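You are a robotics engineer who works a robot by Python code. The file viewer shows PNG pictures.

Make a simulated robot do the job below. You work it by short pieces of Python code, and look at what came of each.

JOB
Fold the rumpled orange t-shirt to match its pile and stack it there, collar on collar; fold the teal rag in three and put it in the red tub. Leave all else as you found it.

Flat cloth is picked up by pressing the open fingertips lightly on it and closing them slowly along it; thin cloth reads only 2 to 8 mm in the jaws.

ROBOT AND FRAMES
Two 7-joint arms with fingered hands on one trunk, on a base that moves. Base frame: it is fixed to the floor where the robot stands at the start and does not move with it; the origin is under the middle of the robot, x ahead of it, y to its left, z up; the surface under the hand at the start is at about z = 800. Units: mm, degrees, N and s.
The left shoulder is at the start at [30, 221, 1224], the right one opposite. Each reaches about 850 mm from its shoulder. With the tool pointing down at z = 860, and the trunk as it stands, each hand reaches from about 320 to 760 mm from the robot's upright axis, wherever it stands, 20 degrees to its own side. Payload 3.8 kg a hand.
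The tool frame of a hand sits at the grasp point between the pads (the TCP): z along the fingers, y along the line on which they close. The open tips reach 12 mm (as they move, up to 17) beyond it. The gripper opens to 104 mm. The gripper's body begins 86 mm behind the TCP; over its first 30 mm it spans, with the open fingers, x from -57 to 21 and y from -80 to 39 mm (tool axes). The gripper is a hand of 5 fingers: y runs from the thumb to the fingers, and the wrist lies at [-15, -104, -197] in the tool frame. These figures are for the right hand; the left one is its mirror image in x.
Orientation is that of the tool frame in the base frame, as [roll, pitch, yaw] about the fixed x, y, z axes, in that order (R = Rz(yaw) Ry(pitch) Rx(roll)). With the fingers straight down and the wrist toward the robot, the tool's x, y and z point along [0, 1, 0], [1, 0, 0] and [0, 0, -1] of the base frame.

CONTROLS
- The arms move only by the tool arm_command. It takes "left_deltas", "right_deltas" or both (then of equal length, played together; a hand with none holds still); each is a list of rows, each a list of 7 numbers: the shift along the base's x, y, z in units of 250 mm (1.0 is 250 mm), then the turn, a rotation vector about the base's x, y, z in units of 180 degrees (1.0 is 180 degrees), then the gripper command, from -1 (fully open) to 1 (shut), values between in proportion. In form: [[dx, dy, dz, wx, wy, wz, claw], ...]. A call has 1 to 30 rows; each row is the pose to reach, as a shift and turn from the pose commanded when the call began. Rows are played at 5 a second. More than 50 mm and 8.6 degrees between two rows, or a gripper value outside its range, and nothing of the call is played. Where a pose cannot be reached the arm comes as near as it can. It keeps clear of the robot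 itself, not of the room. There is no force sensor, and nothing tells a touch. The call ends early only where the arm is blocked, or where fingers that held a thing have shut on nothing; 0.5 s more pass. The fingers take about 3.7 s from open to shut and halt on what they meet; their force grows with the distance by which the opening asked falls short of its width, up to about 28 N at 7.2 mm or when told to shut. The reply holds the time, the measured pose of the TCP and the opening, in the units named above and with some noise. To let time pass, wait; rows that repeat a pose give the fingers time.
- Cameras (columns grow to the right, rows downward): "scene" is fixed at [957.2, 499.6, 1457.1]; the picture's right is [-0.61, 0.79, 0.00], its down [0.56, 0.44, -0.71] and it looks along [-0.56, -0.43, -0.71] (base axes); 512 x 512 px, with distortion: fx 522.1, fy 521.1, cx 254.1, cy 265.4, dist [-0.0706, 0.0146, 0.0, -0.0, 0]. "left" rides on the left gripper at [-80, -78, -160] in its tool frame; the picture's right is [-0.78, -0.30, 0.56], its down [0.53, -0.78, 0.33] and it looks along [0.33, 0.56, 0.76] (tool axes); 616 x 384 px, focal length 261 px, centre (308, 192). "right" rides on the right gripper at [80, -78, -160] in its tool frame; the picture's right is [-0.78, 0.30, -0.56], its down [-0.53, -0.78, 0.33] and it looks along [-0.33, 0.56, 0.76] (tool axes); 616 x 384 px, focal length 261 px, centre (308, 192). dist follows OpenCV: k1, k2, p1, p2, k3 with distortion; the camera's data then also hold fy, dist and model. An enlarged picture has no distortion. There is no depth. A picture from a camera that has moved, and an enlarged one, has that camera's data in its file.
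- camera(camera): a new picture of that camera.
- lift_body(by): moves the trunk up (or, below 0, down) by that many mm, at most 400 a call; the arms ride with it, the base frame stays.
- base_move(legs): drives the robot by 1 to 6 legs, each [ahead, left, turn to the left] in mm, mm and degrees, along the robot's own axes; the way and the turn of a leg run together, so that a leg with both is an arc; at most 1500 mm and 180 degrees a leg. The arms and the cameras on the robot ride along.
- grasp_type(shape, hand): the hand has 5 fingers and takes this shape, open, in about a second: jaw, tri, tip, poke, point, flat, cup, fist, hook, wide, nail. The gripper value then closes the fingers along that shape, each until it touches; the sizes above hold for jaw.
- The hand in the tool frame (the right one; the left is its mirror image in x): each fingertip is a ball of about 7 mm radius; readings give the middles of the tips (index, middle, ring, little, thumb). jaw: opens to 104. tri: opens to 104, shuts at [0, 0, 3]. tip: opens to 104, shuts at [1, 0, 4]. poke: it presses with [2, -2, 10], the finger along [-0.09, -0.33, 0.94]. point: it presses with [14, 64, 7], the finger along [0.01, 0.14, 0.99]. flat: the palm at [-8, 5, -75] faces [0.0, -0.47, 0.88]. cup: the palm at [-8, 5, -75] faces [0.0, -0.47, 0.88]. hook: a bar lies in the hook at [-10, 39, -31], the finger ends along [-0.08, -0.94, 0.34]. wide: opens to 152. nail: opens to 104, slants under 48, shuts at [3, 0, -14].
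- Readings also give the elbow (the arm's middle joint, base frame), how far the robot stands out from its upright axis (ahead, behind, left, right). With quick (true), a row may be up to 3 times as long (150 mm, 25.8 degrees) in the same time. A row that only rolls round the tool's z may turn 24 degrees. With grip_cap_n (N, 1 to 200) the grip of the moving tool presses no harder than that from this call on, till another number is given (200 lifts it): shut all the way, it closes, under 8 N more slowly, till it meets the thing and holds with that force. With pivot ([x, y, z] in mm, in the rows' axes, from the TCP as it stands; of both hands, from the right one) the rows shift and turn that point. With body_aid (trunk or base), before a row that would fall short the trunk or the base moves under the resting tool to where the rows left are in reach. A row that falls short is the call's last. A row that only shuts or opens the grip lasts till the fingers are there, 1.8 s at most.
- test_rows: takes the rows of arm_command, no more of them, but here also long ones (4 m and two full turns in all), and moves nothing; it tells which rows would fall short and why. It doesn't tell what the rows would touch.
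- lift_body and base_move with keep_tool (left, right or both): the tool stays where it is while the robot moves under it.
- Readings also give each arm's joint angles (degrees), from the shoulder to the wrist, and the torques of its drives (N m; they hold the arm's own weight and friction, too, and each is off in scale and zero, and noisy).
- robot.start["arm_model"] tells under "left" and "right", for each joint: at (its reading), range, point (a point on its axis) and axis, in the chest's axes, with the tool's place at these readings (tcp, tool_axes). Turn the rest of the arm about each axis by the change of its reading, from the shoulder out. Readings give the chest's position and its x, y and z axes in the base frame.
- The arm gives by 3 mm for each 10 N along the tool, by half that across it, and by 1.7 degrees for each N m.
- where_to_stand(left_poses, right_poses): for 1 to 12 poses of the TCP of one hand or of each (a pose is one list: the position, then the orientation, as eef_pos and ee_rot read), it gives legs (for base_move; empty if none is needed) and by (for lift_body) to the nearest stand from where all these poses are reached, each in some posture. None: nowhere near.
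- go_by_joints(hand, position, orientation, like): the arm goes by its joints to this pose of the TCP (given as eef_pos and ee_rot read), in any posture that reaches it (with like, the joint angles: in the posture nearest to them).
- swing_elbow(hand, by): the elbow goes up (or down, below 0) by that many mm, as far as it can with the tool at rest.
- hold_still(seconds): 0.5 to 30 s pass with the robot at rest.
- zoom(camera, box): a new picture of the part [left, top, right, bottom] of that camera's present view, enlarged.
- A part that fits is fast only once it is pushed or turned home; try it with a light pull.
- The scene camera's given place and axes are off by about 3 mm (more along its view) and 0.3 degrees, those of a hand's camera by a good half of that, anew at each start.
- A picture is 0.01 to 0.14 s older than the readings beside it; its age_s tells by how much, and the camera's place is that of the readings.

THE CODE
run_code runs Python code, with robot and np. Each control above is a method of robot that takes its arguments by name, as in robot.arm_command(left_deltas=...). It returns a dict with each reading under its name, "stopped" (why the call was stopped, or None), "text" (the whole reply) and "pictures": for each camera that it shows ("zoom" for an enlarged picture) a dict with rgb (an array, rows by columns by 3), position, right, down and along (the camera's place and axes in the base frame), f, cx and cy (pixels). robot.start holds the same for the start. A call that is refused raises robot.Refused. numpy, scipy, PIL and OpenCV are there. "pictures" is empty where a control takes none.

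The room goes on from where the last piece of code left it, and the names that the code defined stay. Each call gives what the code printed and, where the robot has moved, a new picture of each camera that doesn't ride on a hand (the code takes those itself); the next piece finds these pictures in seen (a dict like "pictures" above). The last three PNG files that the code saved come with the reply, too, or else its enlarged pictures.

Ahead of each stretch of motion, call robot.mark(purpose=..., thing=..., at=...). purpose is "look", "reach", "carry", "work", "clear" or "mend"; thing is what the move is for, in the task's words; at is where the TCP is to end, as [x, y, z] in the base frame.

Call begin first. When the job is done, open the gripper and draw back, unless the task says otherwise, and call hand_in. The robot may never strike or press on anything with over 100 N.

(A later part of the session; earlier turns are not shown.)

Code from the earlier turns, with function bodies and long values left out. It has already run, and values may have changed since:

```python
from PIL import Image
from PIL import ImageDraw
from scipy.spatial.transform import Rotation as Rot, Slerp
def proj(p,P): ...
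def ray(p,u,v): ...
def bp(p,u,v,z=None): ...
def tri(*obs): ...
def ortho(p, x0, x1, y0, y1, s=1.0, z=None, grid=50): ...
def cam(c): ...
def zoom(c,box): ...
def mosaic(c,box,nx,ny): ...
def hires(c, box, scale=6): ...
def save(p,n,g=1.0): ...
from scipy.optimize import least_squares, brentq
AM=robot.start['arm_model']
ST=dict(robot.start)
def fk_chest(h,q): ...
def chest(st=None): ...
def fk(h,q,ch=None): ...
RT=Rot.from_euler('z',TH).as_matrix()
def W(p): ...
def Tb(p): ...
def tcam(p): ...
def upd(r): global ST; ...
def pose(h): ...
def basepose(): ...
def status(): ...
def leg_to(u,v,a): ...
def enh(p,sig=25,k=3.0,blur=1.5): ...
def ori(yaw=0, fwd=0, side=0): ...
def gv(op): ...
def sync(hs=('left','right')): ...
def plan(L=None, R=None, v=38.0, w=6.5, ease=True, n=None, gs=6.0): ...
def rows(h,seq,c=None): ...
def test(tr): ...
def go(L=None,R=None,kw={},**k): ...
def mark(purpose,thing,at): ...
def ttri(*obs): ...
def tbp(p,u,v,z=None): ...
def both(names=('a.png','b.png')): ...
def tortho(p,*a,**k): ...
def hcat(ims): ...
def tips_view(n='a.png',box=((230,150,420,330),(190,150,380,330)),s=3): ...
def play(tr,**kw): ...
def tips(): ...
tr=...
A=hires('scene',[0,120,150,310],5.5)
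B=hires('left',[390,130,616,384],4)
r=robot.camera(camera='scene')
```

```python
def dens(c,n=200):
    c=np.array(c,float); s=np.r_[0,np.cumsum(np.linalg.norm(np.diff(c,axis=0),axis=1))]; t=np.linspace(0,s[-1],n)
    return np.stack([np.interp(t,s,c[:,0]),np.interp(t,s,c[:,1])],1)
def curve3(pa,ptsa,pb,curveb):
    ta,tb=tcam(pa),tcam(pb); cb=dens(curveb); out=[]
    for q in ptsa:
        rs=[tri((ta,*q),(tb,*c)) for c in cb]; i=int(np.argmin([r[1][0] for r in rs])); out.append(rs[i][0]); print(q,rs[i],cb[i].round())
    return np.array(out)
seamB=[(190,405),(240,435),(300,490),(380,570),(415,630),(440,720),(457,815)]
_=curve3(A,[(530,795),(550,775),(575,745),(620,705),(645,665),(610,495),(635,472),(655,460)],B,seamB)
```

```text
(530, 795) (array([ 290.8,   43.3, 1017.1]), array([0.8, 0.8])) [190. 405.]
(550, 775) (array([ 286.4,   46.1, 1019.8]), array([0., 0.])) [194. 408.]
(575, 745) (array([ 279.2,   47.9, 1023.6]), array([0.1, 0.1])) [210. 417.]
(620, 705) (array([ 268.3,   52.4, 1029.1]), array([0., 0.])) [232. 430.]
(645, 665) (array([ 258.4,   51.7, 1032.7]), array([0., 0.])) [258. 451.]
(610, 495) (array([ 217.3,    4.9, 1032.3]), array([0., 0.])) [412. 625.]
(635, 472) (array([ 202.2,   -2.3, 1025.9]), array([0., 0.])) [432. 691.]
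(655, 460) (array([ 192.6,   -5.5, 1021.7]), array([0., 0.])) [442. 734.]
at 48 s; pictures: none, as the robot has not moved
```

```python
for yaw,f in [(105,45),(100,55),(110,35)]:
    tr=plan(L=[([200,140,1020],ori(5,0,-90),60)],R=[([245,-90,1405],ori(yaw,f),0)],w=5)
    print(yaw,f,len(tr['left']),test(tr))
def ik(h,p,R,q0=None,ch=None,reg=0.02):
    # p,R in table frame; ch: chest (pos,axes) in base frame
    q0=np.array(ST[h+'_joint angles'] if q0 is None else q0,float); rg=np.array(AM[h]['range'],float)
    pw,Rw=W(p),RT@R
    def f(q):
        a,B_,_=fk(h,q,ch); return np.r_[a-pw,200*Rot.from_matrix(B_@Rw.T).as_rotvec(),reg*(q-q0)]
    s=least_squares(f,np.clip(q0,rg[:,0]+3.1,rg[:,1]-3.1),bounds=(rg[:,0]+3,rg[:,1]-3))
    return s.x,np.linalg.norm(s.fun[:6]),Tb(np.array(fk(h,s.x,ch)[2]))
def chest_at(u,v,a,dz=0):
    Rb=RT@Rot.from_euler('z',a,degrees=True).as_matrix()
    return W([u,v,0])+Rb@np.array([-12,0,1226.5+dz]), Rb@Rot.from_euler('y',3.88,degrees=True).as_matrix()
q,e,pts=ik('right',[245,-90,1405],ori(105,45));print(q.round(),e,pts.round())
q,e,pts=ik('left',[180,0,1025],ori(0,0,-95));print(q.round(),e,pts.round())
```

```text
105 45 18 every row is in reach
100 55 17 every row is in reach
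110 35 19 right hand would fall short: row 18, 19 (row 18: joint 6 at its end (1 is at the shoulder); short by 2.0 mm and 3.0 degrees; the last pose is in reach with the trunk moved by 100.0 mm; with body_aid the robot looks for a place from which the rows are in reach)
[ 102.   12.   -9.   30.  107. -112.  -52.] 0.12260050799556063 [[-241. -132. 1224.]
 [-240. -201. 1224.]
 [-155. -219. 1236.]
 [  40. -255. 1293.]
 [ 140. -272. 1334.]
 [ 315. -292. 1471.]
 [ 301. -240. 1463.]]
[ -3.  -1.  -7. 112.  78. -48.  21.] 0.00433132176555282 [[-241.  172. 1224.]
 [-241.  241. 1224.]
 [-251.  239. 1137.]
 [-246.  230.  931.]
 [-138.  218.  931.]
 [  76.  195.  993.]
 [ 109.  151.  997.]]
at 52 s; pictures: scene
```

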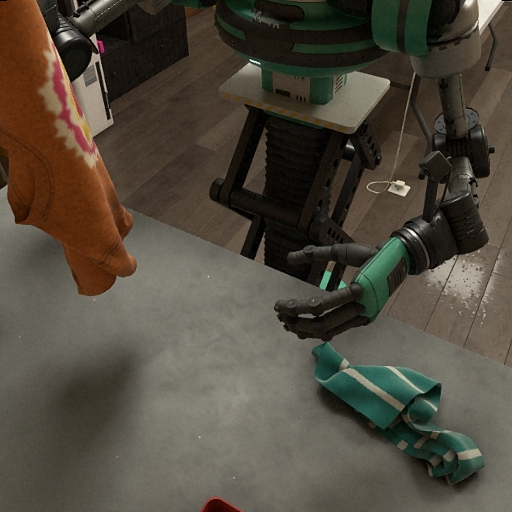

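```python
tr=plan(L=[([195,120,1015],ori(-5,0,-92),60)],R=[([235,-85,1400],ori(108,57),0)],w=4.5)
t=test(tr);print(t)
if t.startswith('every'):
    mark('reach','orange t-shirt',[170,-10,1025])
    play(tr);status();tips()
    A=zoom('scene',[0,30,260,290]);save(A,'c.png',.75)
    B=cam('left');Image.fromarray(B['rgb']).resize((1232,768),Image.LANCZOS).save('a.png')
```

```text
every row is in reach
left [ 195.7  119.7 1015. ] [  3.3  88.2 -91.8] open 59.9 q [3.3, 12.5, 5.2, 104.4, 96.3, -60.8, 16.9] elbow [-215.  306.  939.]
right [ 235.2  -85.4 1400. ] [ 123.    -0.3 -162.3] open 2.5 q [90.1, 12.3, -6.1, 43.5, 117.6, -105.4, -46.9] elbow [  47. -259. 1234.]
base [-265.6   21.5   -0.3] chest [-281.   20. 1226.] [0.9895, 0.1274, -0.0682] t 59.1 stopped None
left [[-6.2, 36.8, 4.6], [11.8, 36.3, 4.2], [27.3, 37.7, -0.2], [41.4, 35.0, -10.1], [1.4, -37.7, 2.0]]
right [[5.8, 9.4, 3.2], [-12.5, 8.9, 3.0], [-27.1, 3.7, 0.0], [-43.5, 6.0, -12.3], [-1.3, -0.7, 0.3]]
at 60 s; pictures: scene, c.png, a.png
```

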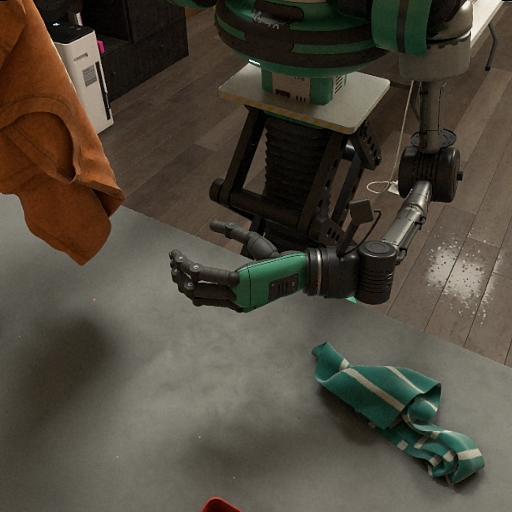

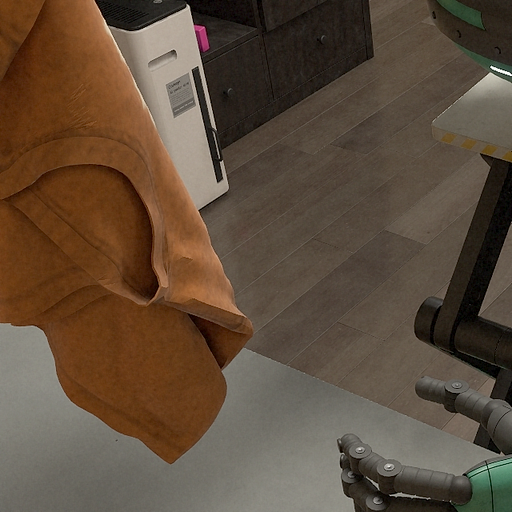

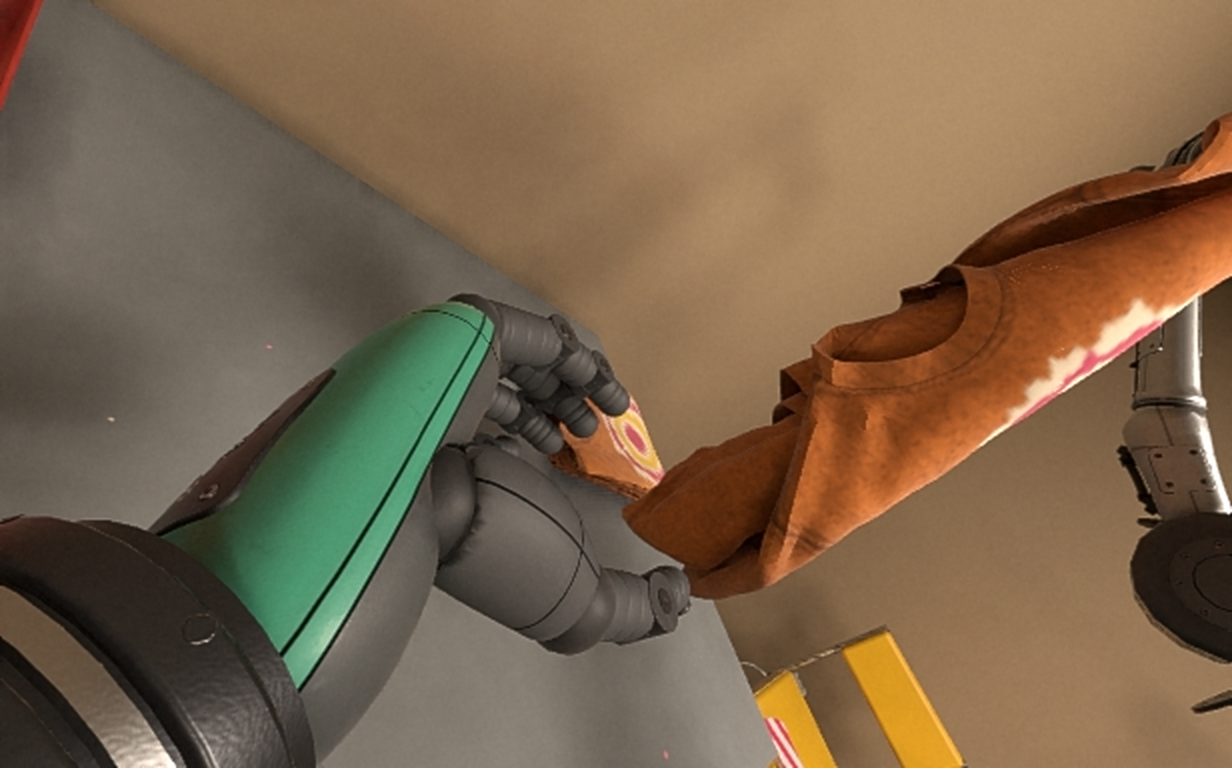

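```python
A=zoom('scene',[50,130,150,230]);B=zoom('left',[320,170,500,310])
hcat([A['rgb'],B['rgb']]).resize((1704,768),Image.LANCZOS).save('a.png');print(np.array(hcat([A['rgb'],B['rgb']])).shape)
save(Image.fromarray(A['rgb']).resize((1024,1024),Image.LANCZOS),'a.png',.7)
save(Image.fromarray(B['rgb']).resize((1232,768),Image.LANCZOS),'b.png',.8)
```

```text
(512, 1136, 3)
at 61 s; pictures: a.png, b.png
```

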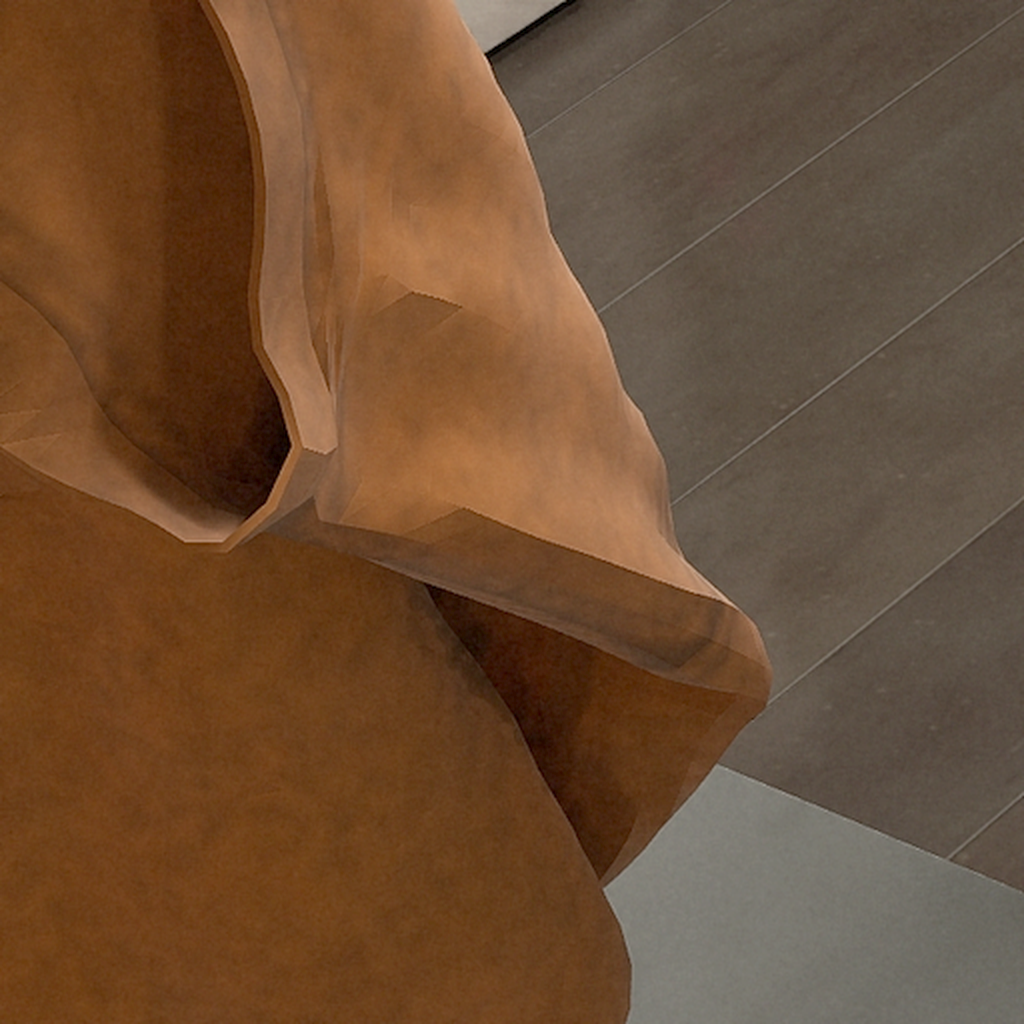

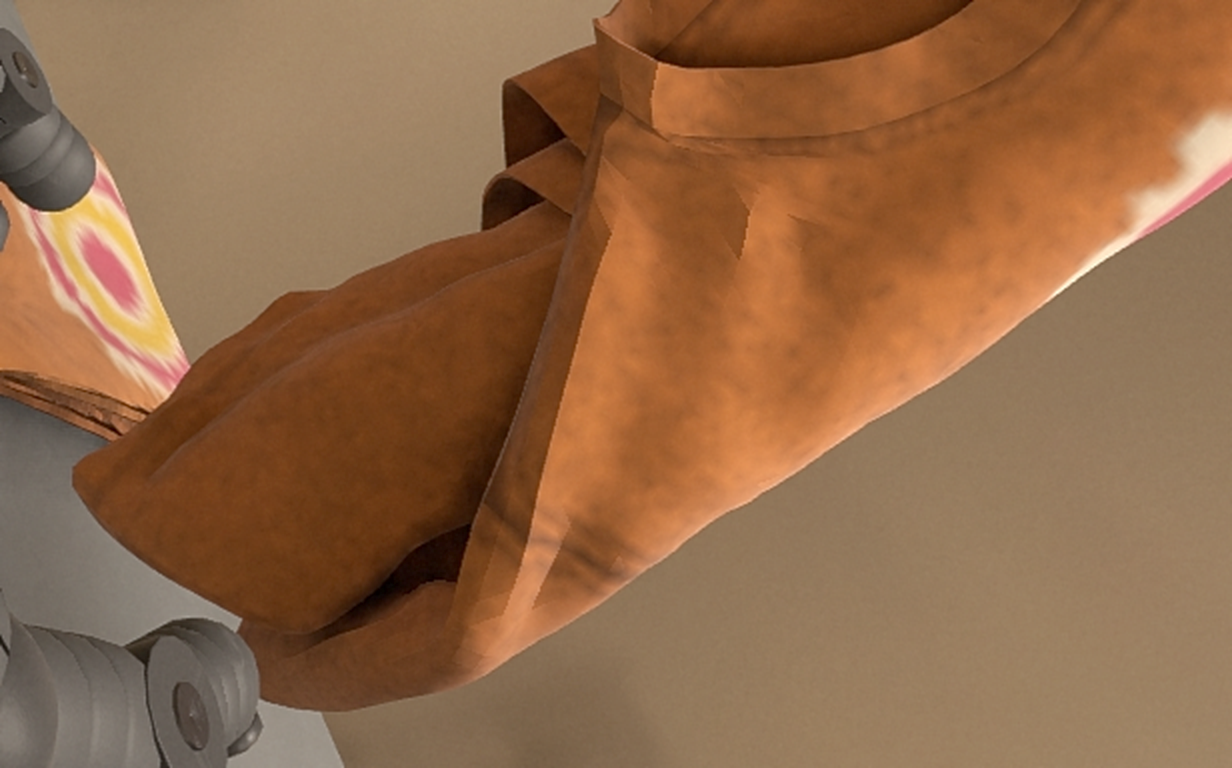

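```python
def t2(a,b): return ttri((A,a[0]/2,a[1]/2),(B,b[0]/2,b[1]/2))
print('seam back',t2((680,672),(490,505)))
print('seam front',t2((728,603),(532,535)))
print('neck',t2((303,449),(657,62)))
print('neck base',t2((316,500),(622,108)))
print('bend',t2((770,690),(470,665)))
print('mid',t2((465,510),(610,235)))
print('sleeve on',t2((610,880),(320,700)))
print('ridge',t2((670,510),(650,570)))
```

```text
seam back (array([ 182. ,  -20.7, 1025.4]), array([1.5, 1.5]))
seam front (array([ 172.7,  -19. , 1030.9]), array([0.9, 0.9]))
neck (array([ 241.4,   -7.8, 1101.1]), array([0.6, 0.6]))
neck base (array([ 238.3,  -12.2, 1090.5]), array([0.8, 0.8]))
bend (array([ 157.6,  -30.8, 1003.3]), array([2.3, 2.3]))
mid (array([ 216.5,  -13.1, 1075.1]), array([0.6, 0.6]))
sleeve on (array([166.2, -65.2, 958.1]), array([1., 1.]))
ridge (array([ 162.7,  -34.3, 1041.4]), array([6.6, 6.6]))
at 61 s; pictures: none, as the robot has not moved
```

```python
def RZY(z,y):
    z=np.array(z,float);z/=np.linalg.norm(z);y=np.array(y,float);y-=z*(y@z);y/=np.linalg.norm(y);return np.stack([np.cross(y,z),y,z],1)
Rg=RZY([-0.22,-0.94,0.26],[0.72,-0.35,-0.58]);G=np.array([168,-39,1032.])
tr=plan(L=[(G-55*Rg[:,2],Rg,52),(G,Rg,52)],v=25)
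t=test(tr);print(t)
if t.startswith('every'):
    mark('reach','orange t-shirt',G)
    play(tr);status();tips()
    A=zoom('scene',[40,110,190,260]);B=zoom('left',[240,150,420,330]);hcat([A['rgb'],B['rgb']]).save('a.png')
```

```text
every row is in reach
left [ 168.   -39.9 1031.5] [ -66.7   50.  -175. ] open 52.1 q [12.9, 13.5, -19.6, 106.6, 81.7, -57.7, 69.8] elbow [-169.  300.  946.]
right [ 235.3  -85.2 1399.3] [ 123.    -0.3 -161.8] open 2.5 q [90.5, 12.1, -6.2, 42.5, 117.7, -106.0, -47.3] elbow [  47. -258. 1237.]
base [-265.6   21.5   -0.3] chest [-281.   20. 1226.] [0.9895, 0.1275, -0.0679] t 64.0 stopped None
left [[-7.1, 33.0, 4.0], [11.3, 33.1, 3.2], [27.2, 33.8, -0.2], [42.0, 36.3, -11.4], [0.7, -33.5, 3.3]]
right [[5.8, 9.4, 3.2], [-12.5, 8.9, 3.0], [-27.1, 3.7, 0.0], [-43.5, 6.0, -12.3], [-1.3, -0.7, 0.3]]
at 65 s; pictures: scene, a.png
```

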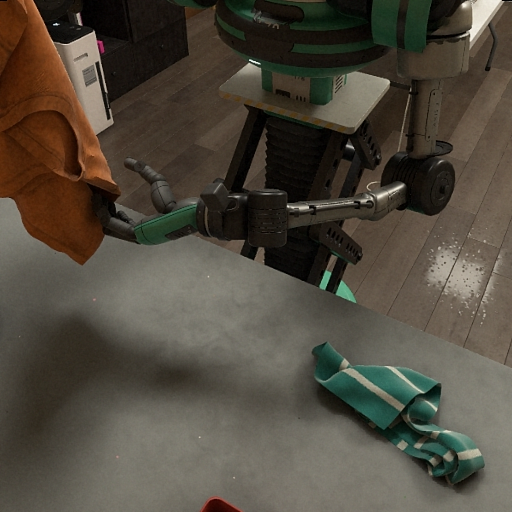

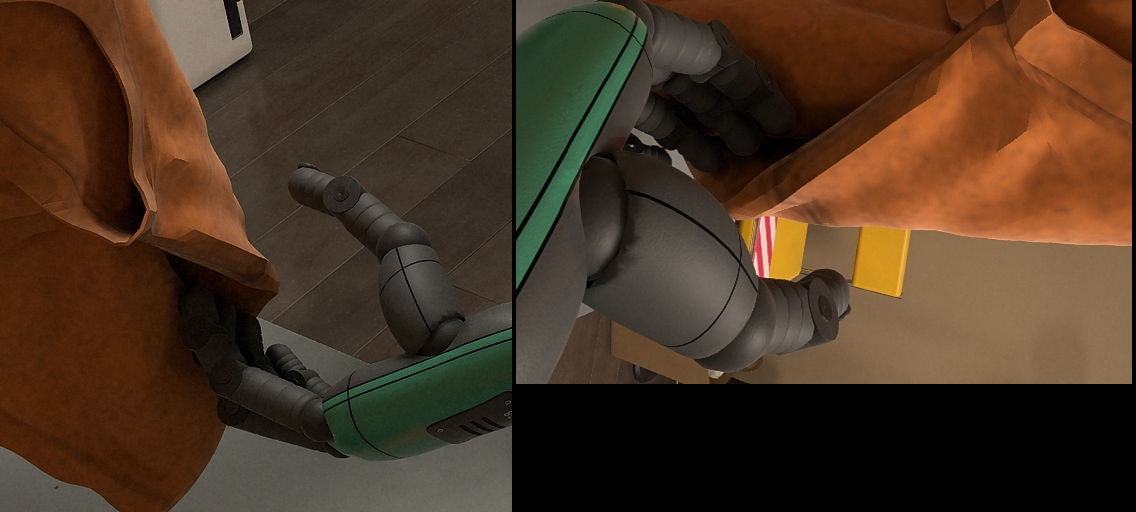

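```python
go(L=[(G+3*Rg[:,2],Rg,0)],ease=False,gs=6);status();tips()
A=zoom('scene',[40,110,190,260]);B=zoom('left',[240,150,420,330]);hcat([A['rgb'],B['rgb']]).save('a.png')
```

```text
left [ 168.   -42.5 1031.8] [ -66.7   50.  -175. ] open 6.7 q [13.0, 13.3, -19.9, 106.6, 81.3, -57.5, 70.0] elbow [-169.  299.  946.]
right [ 235.3  -85.1 1399.3] [ 123.    -0.3 -161.8] open 2.5 q [90.5, 12.1, -6.2, 42.5, 117.7, -106.0, -47.3] elbow [  47. -258. 1237.]
base [-265.6   21.5   -0.3] chest [-281.   20. 1226.] [0.9895, 0.1274, -0.0679] t 68.6 stopped None
left [[-7.3, 13.1, 3.6], [10.5, 8.1, 2.0], [27.2, 6.8, 1.2], [43.3, 8.6, -12.2], [-2.6, 1.0, -2.1]]
right [[5.8, 9.4, 3.2], [-12.5, 8.9, 3.0], [-27.1, 3.7, 0.0], [-43.5, 6.0, -12.3], [-1.3, -0.7, 0.3]]
at 70 s; pictures: scene, a.png
```

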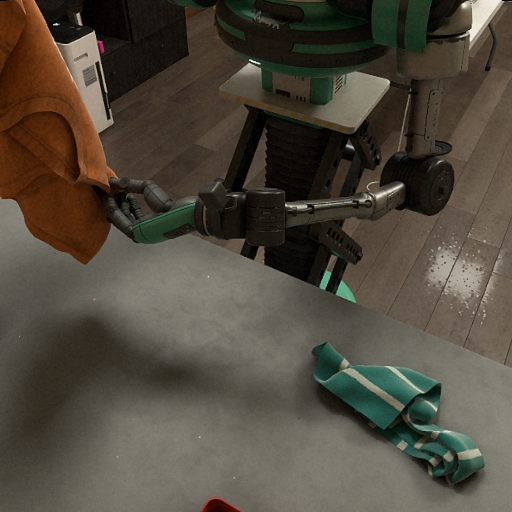

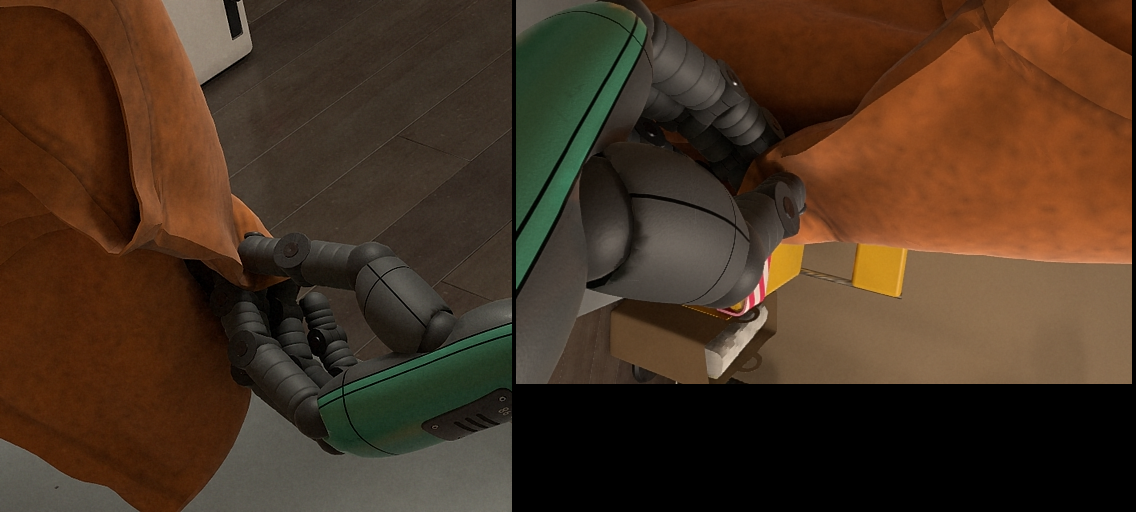

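```python
tr=plan(L=[([175,50,1130],ori(-10,0,-80),0),([190,95,1265],ori(-12,22,-45),0),([210,60,1370],ori(-15,45,-10),0)],
        R=[([225,-170,1360],ori(75,45,15),0),([215,-232,1255],ori(40,25,45),0),([205,-180,1130],ori(15,10,68),0)],v=32,w=6)
print(max(np.linalg.norm(a[0]-b[0]) for a,b in zip(tr['left'],tr['right'])),len(tr['left']))
t=test(tr);print(t)
if t.startswith('every'):
    mark('work','orange t-shirt',[210,60,1370])
    play(tr);status();tips()
    L4,R4=both();save(zoom('scene',[0,0,330,330]),'c.png',.8)
```

```text
373.12374244033924 23
every row is in reach
left [ 210.6   59.9 1369.7] [135.    9.9  75.2] open 5.3 q [84.1, 30.6, -38.3, 124.4, 33.7, -89.9, 56.9] elbow [  19.  375. 1201.]
right [ 205.3 -180.3 1129.6] [170.5 -67.8 104.6] open 2.5 q [15.7, 41.2, 10.1, 111.1, 97.4, -66.8, 31.5] elbow [-167. -397. 1017.]
base [-265.6   21.5   -0.3] chest [-280.   20. 1225.] [0.9895, 0.1275, -0.0687] t 75.0 stopped None
left [[-0.8, 13.2, 4.2], [10.5, 9.1, 2.1], [27.2, 5.2, 0.6], [43.0, 7.4, -12.1], [-0.3, 0.0, -0.8]]
right [[6.0, 8.5, 4.3], [-12.5, 8.9, 3.0], [-27.1, 3.7, 0.0], [-43.5, 6.0, -12.3], [-0.7, 0.0, 0.6]]
at 78 s; pictures: scene, a.png, b.png, c.png
```

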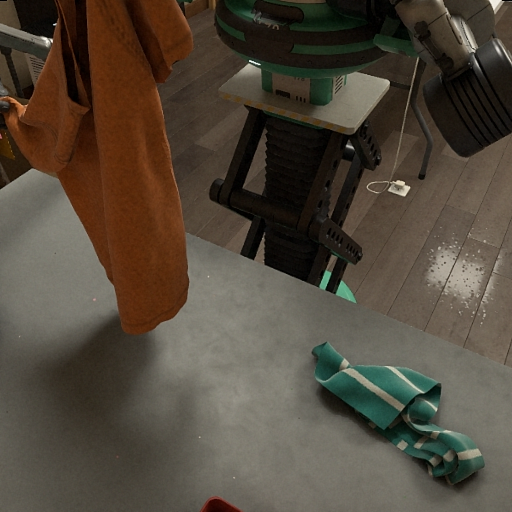

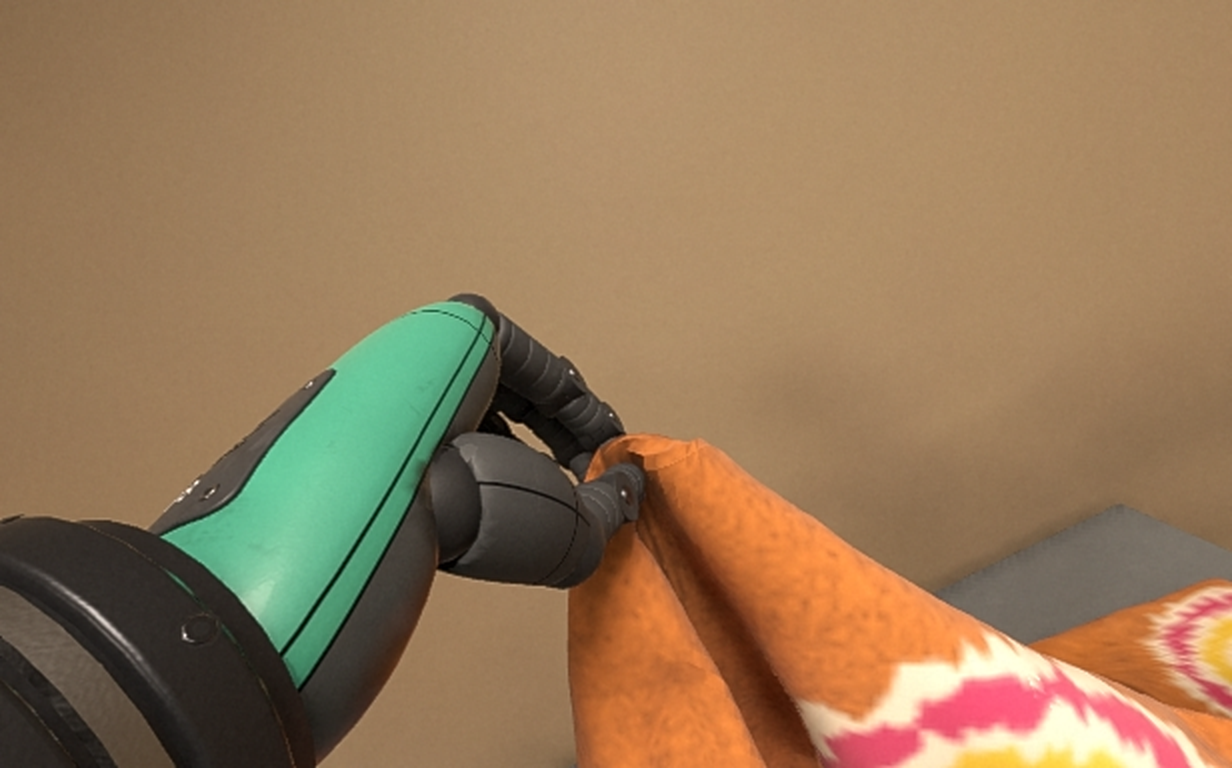

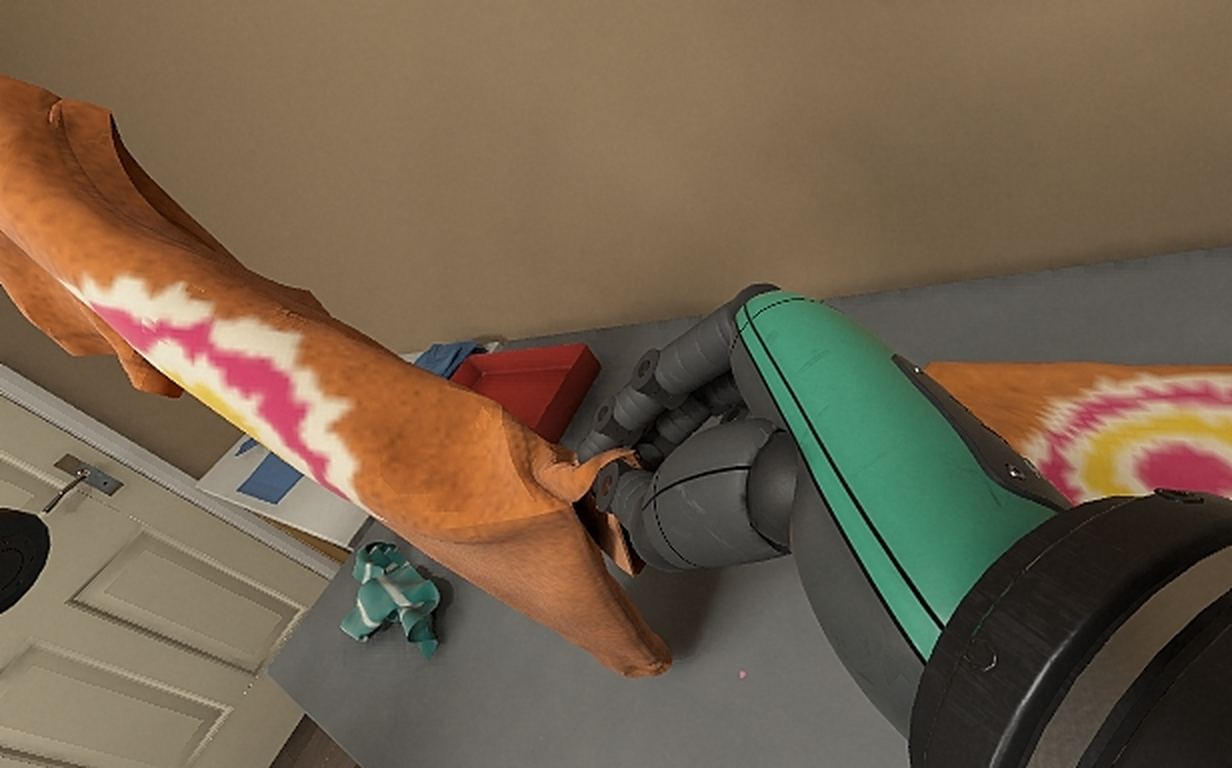

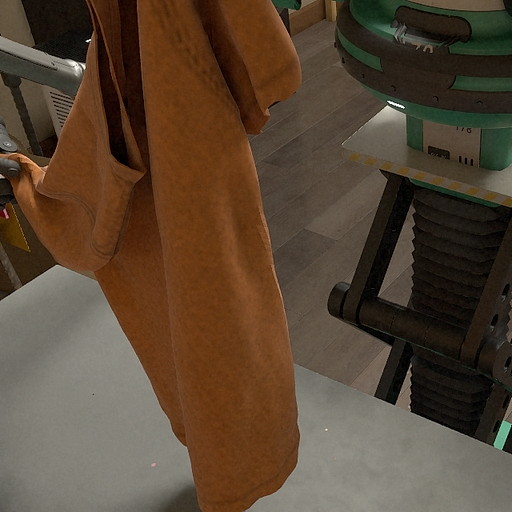

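```python
tr1=plan(R=[([205,-120,1075],ori(15,5,75),0),([205,-115,1070],None,45)],v=25,gs=7)
t=test(tr1);print(t)
mark('clear','orange t-shirt',[205,-115,1070])
play(tr1)
tr=plan(L=[([215,50,1385],ori(-55,45,-10),0)],R=[([190,-190,1090],ori(15,5,75),60)],v=25,w=4.5)
t=test(tr);print(t)
if t.startswith('every'):
    mark('reach','orange t-shirt',[200,-60,1080])
    play(tr);status();tips()
    R4=cam('right');Image.fromarray(R4['rgb']).resize((1232,768),Image.LANCZOS).save('b.png')
```

```text
every row is in reach
every row is in reach
left [ 215.6   49.9 1385. ] [134.7  10.   34.9] open 2.2 q [75.3, 30.5, -22.8, 106.4, 78.6, -66.6, 14.0] elbow [  11.  380. 1167.]
right [ 190.  -190.3 1089.8] [175.  -74.9 105.2] open 59.1 q [11.0, 37.4, 11.8, 105.2, 105.5, -70.9, 22.8] elbow [-183. -383. 1000.]
base [-265.6   21.5   -0.3] chest [-280.   20. 1225.] [0.9895, 0.1274, -0.0687] t 84.2 stopped None
left [[-2.5, 12.8, 5.2], [11.4, 5.3, 2.6], [27.2, 4.7, 0.6], [42.8, 4.8, -11.6], [-1.3, 1.0, -1.3]]
right [[6.2, 37.2, 4.3], [-11.0, 37.3, 3.8], [-28.2, 36.3, 0.2], [-43.1, 39.1, -12.3], [0.0, -37.7, 3.2]]
at 85 s; pictures: scene, b.png
```

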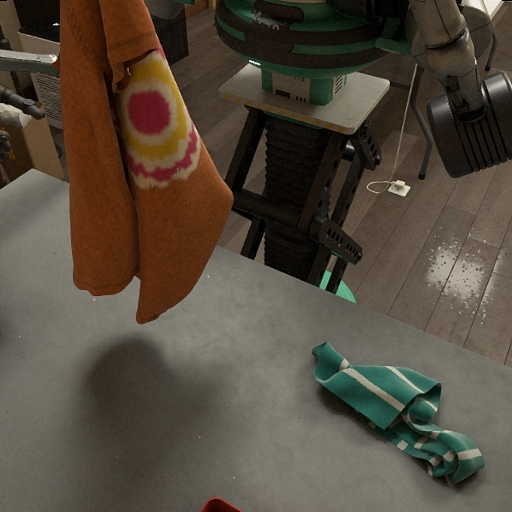

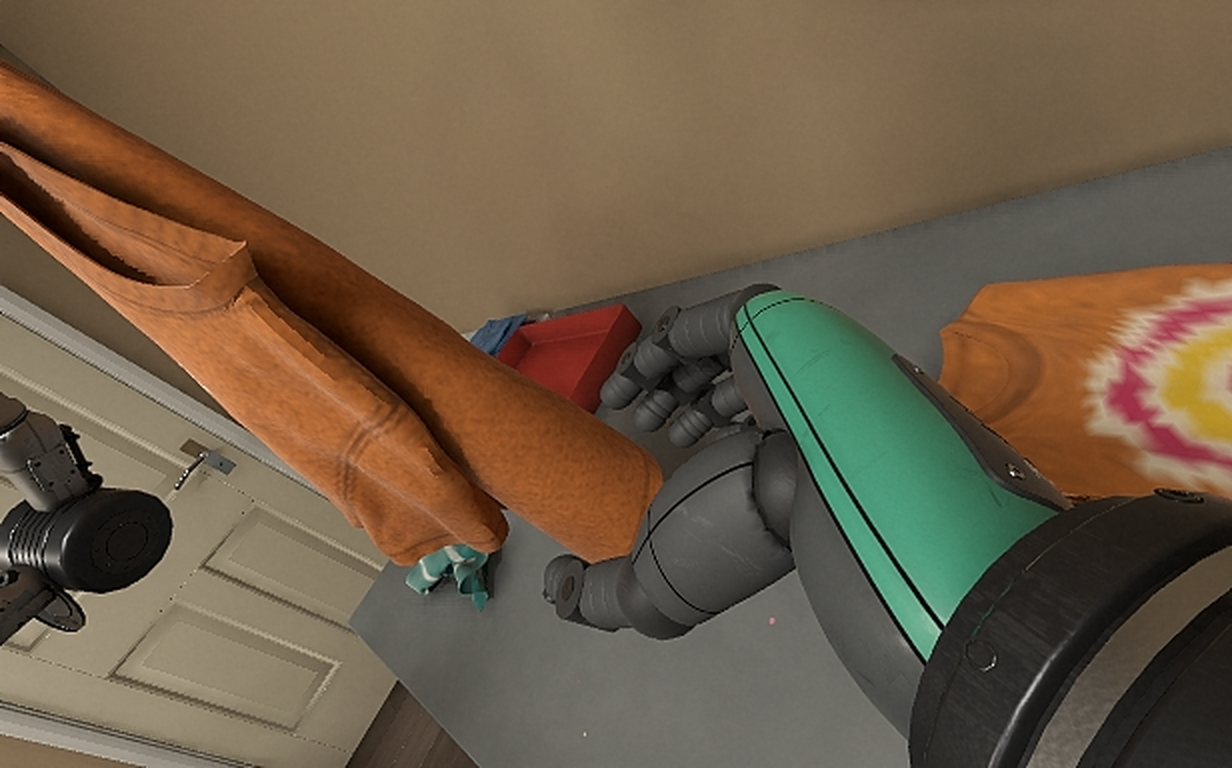

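```python
A=zoom('right',[60,90,300,300]);save(Image.fromarray(A['rgb']).resize((1232,768),Image.LANCZOS),'a.png')
C=zoom('left',[240,170,400,300]);save(C,'c.png')
ta=tcam(A)
d=ray(ta,*( (proj(A,R4['position']+ray(R4,402/2,402/2)*100)) ))
print(ta['position'],d)
for s in [200,250,300,350]: print(s,(ta['position']+s*d).round(),np.linalg.norm(ta['position']+s*d-pose('left')[0]).round())
```

```text
[ 135.02048611 -335.9905331  1206.9       ] [ 0.21549587  0.94059957 -0.26236232]
200 [ 178. -148. 1154.] 306.0
250 [ 189. -101. 1141.] 288.0
300 [ 200.  -54. 1128.] 277.0
350 [ 210.   -7. 1115.] 276.0
at 87 s; pictures: a.png, c.png
```

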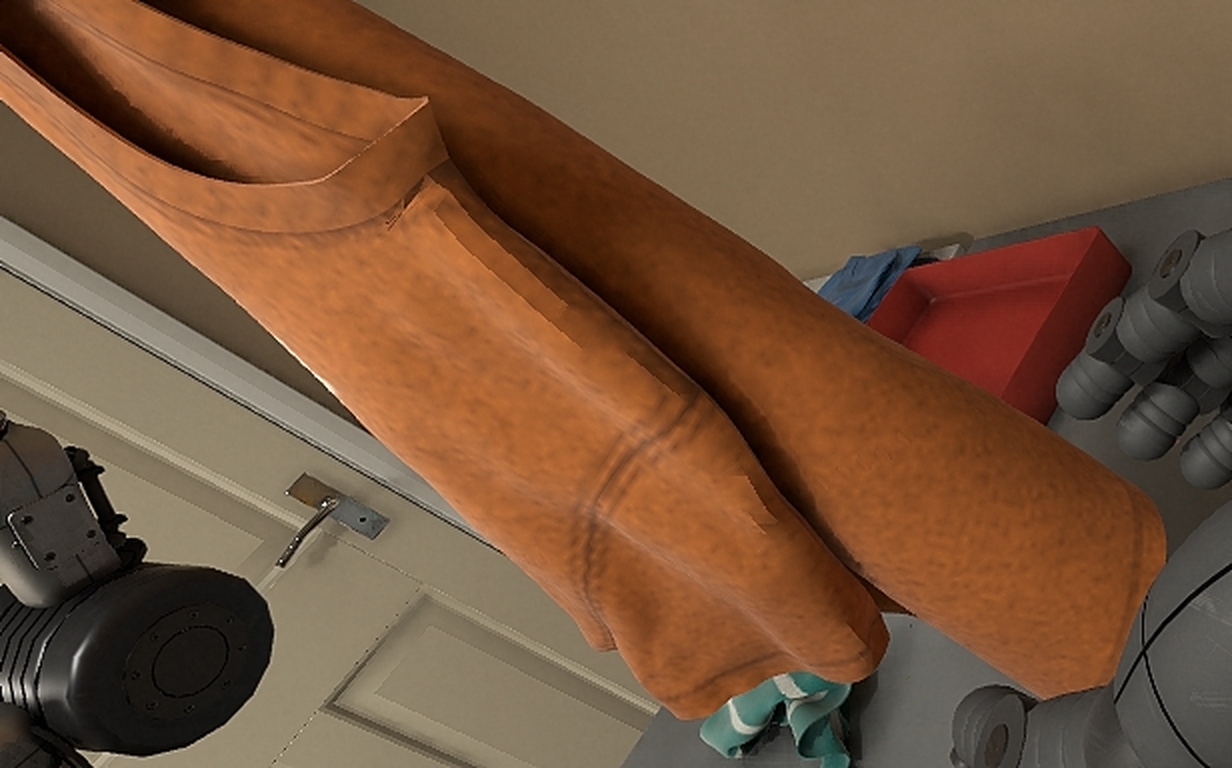

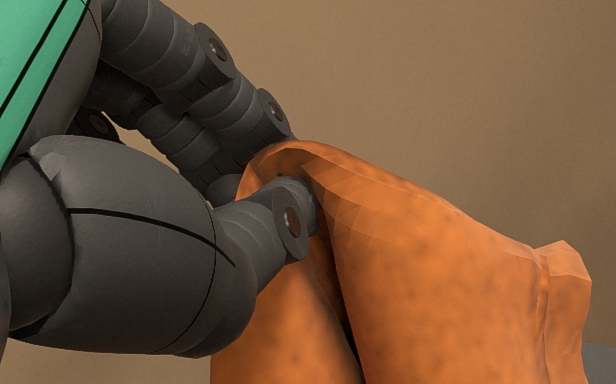

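```python
tr=plan(R=[([218,-105,1118],ori(28,0,80),52)],v=25)
t=test(tr);print(t)
if t.startswith('every'):
    play(tr);status()
    B=zoom('right',[120,110,400,320]);save(Image.fromarray(B['rgb']).resize((1232,768),Image.LANCZOS),'b.png')
```

```text
every row is in reach
left [ 215.8   50.2 1385. ] [134.7  10.   35. ] open 2.2 q [75.3, 30.5, -22.8, 106.4, 78.5, -66.6, 14.1] elbow [  11.  381. 1167.]
right [ 217.9 -104.7 1117.6] [-180.   -80.1  118.2] open 52.4 q [33.9, 29.9, -6.5, 89.1, 108.8, -80.1, 22.1] elbow [ -87. -344. 1017.]
base [-265.6   21.5   -0.3] chest [-280.   20. 1225.] [0.9895, 0.1274, -0.0689] t 88.3 stopped None
at 88 s; pictures: scene, b.png
```

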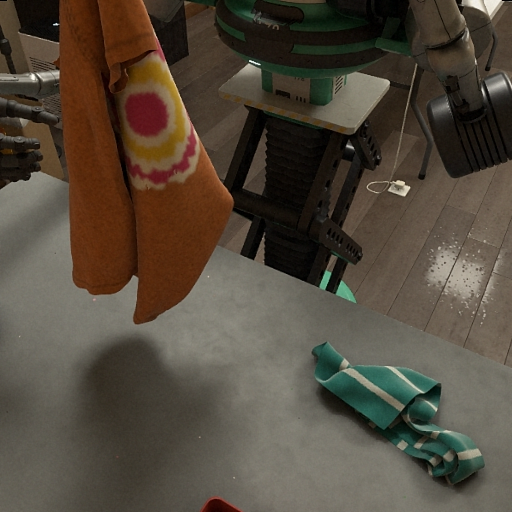

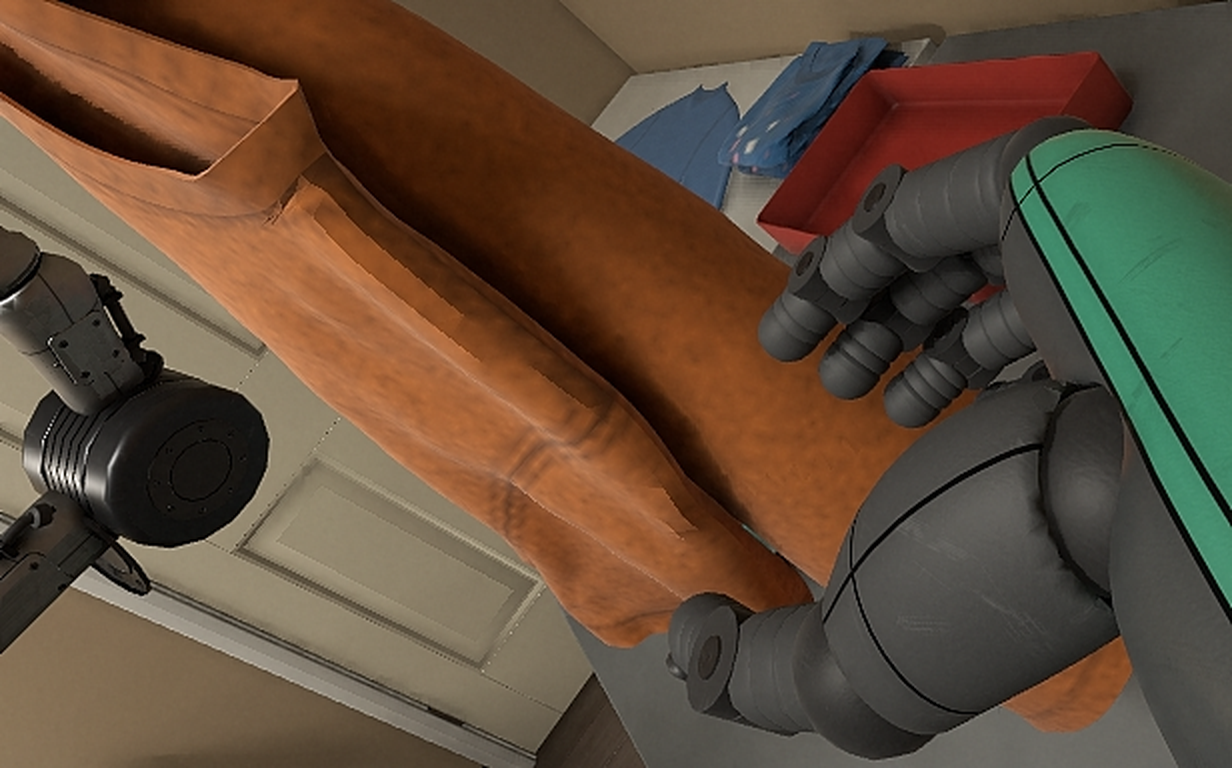

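```python
print('neck tip',t2((427,98),(297,80)))
print('neck base',t2((428,177),(302,177)))
print('mid',t2((567,305),(460,312)))
print('seam top',t2((682,418),(593,422)))
print('seam back',t2((700,395),(612,393)))
print('seam f1',t2((650,438),(555,443)))
print('seam f2',t2((592,505),(510,477)))
print('sleeve',t2((763,530),(683,533)))
print('underarm c',t2((683,718),(620,647)))
```

```text
neck tip (array([ 226.2,  -37.8, 1228.4]), array([0.4, 0.4]))
neck base (array([ 210.4,  -35.4, 1215.6]), array([0.4, 0.4]))
mid (array([ 206.1,  -31.4, 1169.7]), array([1., 1.]))
seam top (array([ 201.8,  -20.2, 1120.6]), array([0.8, 0.8]))
seam back (array([ 211.2,  -19.3, 1120.5]), array([1.2, 1.2]))
seam f1 (array([ 191.3,  -17.3, 1124.2]), array([1.2, 1.2]))
seam f2 (array([ 170. ,   26.7, 1113.1]), array([0.1, 0.1]))
sleeve (array([ 189.1,  -11.8, 1072.1]), array([0.6, 0.6]))
underarm c (array([ 125.1,   84.7, 1010.7]), array([2.6, 2.6]))
at 88 s; pictures: none, as the robot has not moved
```

```python
Rg=ori(26,0,82);G=np.array([193,-1,1113.])
tr=plan(R=[(G-50*Rg[:,2],Rg,42),(G,Rg,42)],v=25)
t=test(tr);print(t)
if t.startswith('every'):
    mark('reach','orange t-shirt',G)
    play(tr);status()
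    B=zoom('right',[180,140,400,330]);save(B,'b.png',.8)
```

```text
every row is in reach
left [ 215.5   50.1 1385.2] [134.7  10.   35. ] open 2.2 q [75.3, 30.5, -22.8, 106.4, 78.5, -66.6, 14.1] elbow [  11.  381. 1167.]
right [ 1.928e+02 -1.100e+00  1.113e+03] [-178.6  -81.8  114.9] open 43.1 q [28.9, 23.7, -13.9, 101.7, 99.1, -67.0, 30.6] elbow [-100. -312.  990.]
base [-265.6   21.5   -0.3] chest [-281.   20. 1225.] [0.9895, 0.1274, -0.0686] t 90.0 stopped None
at 91 s; pictures: scene, b.png
```

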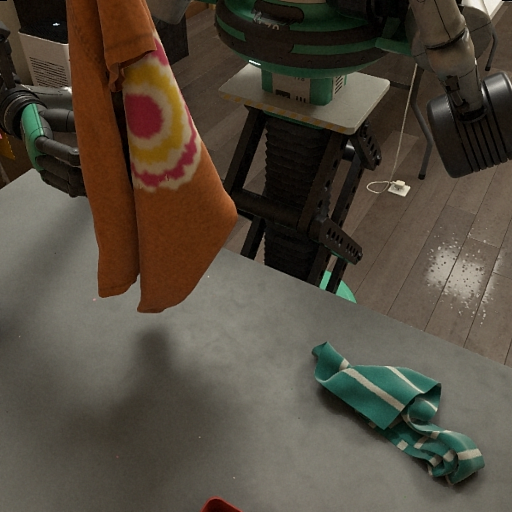

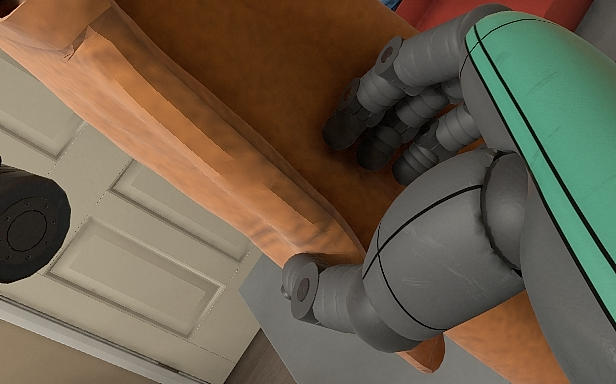

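```python
B=zoom('right',[200,150,380,300]);save(Image.fromarray(B['rgb']).resize((1232,768),Image.LANCZOS),'b.png',.75)
p,R=pose('right');tb_=tcam(B)
im=Image.open('b.png');d=ImageDraw.Draw(im)
for z in [0,-10,-20,-30]:
    q=proj(tb_,p+z*R[:,2])*2;d.ellipse([q[0]-3,q[1]-3,q[0]+3,q[1]+3],fill=(0,255,0));d.text((q[0]+5,q[1]),str(z),fill=(0,255,0))
im.save('b.png')
```

```text
at 92 s; pictures: b.png
```

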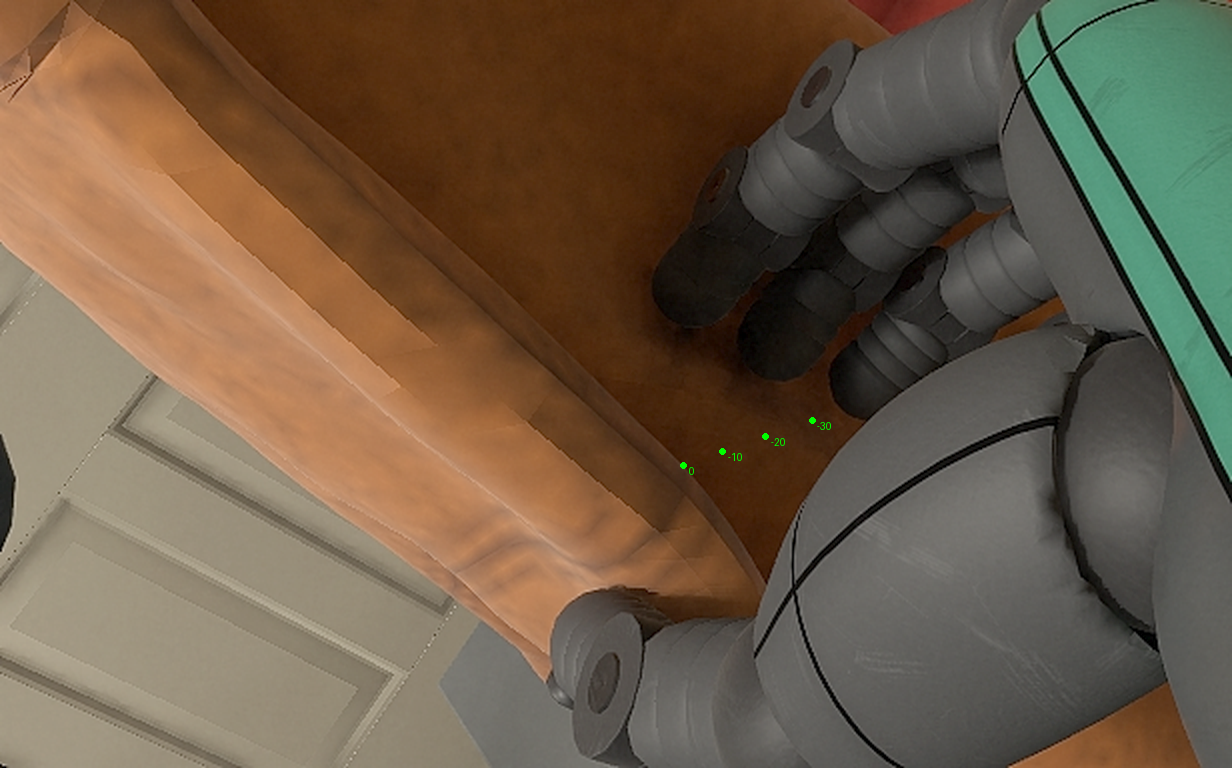

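```python
for q,z in [((640,505),1121),((680,490),1121),((585,535),1124),((435,345),1169.7),((75,5),1215.6)]:
    X=tbp(B,q[0]/2,q[1]/2,z);print(X,((X-p)@R).round(1))
print(tb_['position'])
```

```text
[ 185.   -10.4 1121. ] [  7.2 -11.1  -6. ]
[ 189.6  -16.7 1121. ] [  6.1  -9.8 -13.6]
[ 177.7   -7.9 1124. ] [ 10.9 -16.6  -1. ]
[ 187.6  -42.9 1169.7] [ 51.  -23.4 -42.9]
[ 188.3 -176.7 1215.6] [  79.1  -82.1 -168.5]
[ 188.75587294 -166.89538768 1215.4       ]
at 92 s; pictures: none, as the robot has not moved
```

```python
G2=G-10*Rg[:,1]+10*Rg[:,2]
go(R=[(G2,Rg,24),(G2,Rg,0)],ease=False,gs=5);status();tips()
B=zoom('right',[200,150,380,300]);save(Image.fromarray(B['rgb']).resize((1232,768),Image.LANCZOS),'b.png',.75)
```

```text
left [ 215.7   50.1 1385.1] [134.7  10.1  35. ] open 2.2 q [75.3, 30.5, -22.8, 106.4, 78.5, -66.6, 14.1] elbow [  11.  381. 1167.]
right [ 180.1    3.5 1111.5] [-178.6  -81.8  114.9] open 5.3 q [26.7, 24.2, -13.8, 104.9, 98.5, -66.0, 31.6] elbow [-109. -314.  986.]
base [-265.6   21.5   -0.3] chest [-280.   20. 1225.] [0.9895, 0.1274, -0.0687] t 94.3 stopped None
left [[-3.2, 14.6, 4.8], [11.4, 5.3, 2.6], [27.2, 4.7, 0.6], [42.8, 4.8, -11.6], [-1.3, 1.0, -1.3]]
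right [[3.9, 10.7, 3.5], [-10.7, 8.3, 1.6], [-27.6, 6.3, 0.2], [-43.8, 7.3, -12.5], [-1.2, 0.9, -1.2]]
at 95 s; pictures: scene, b.png
```

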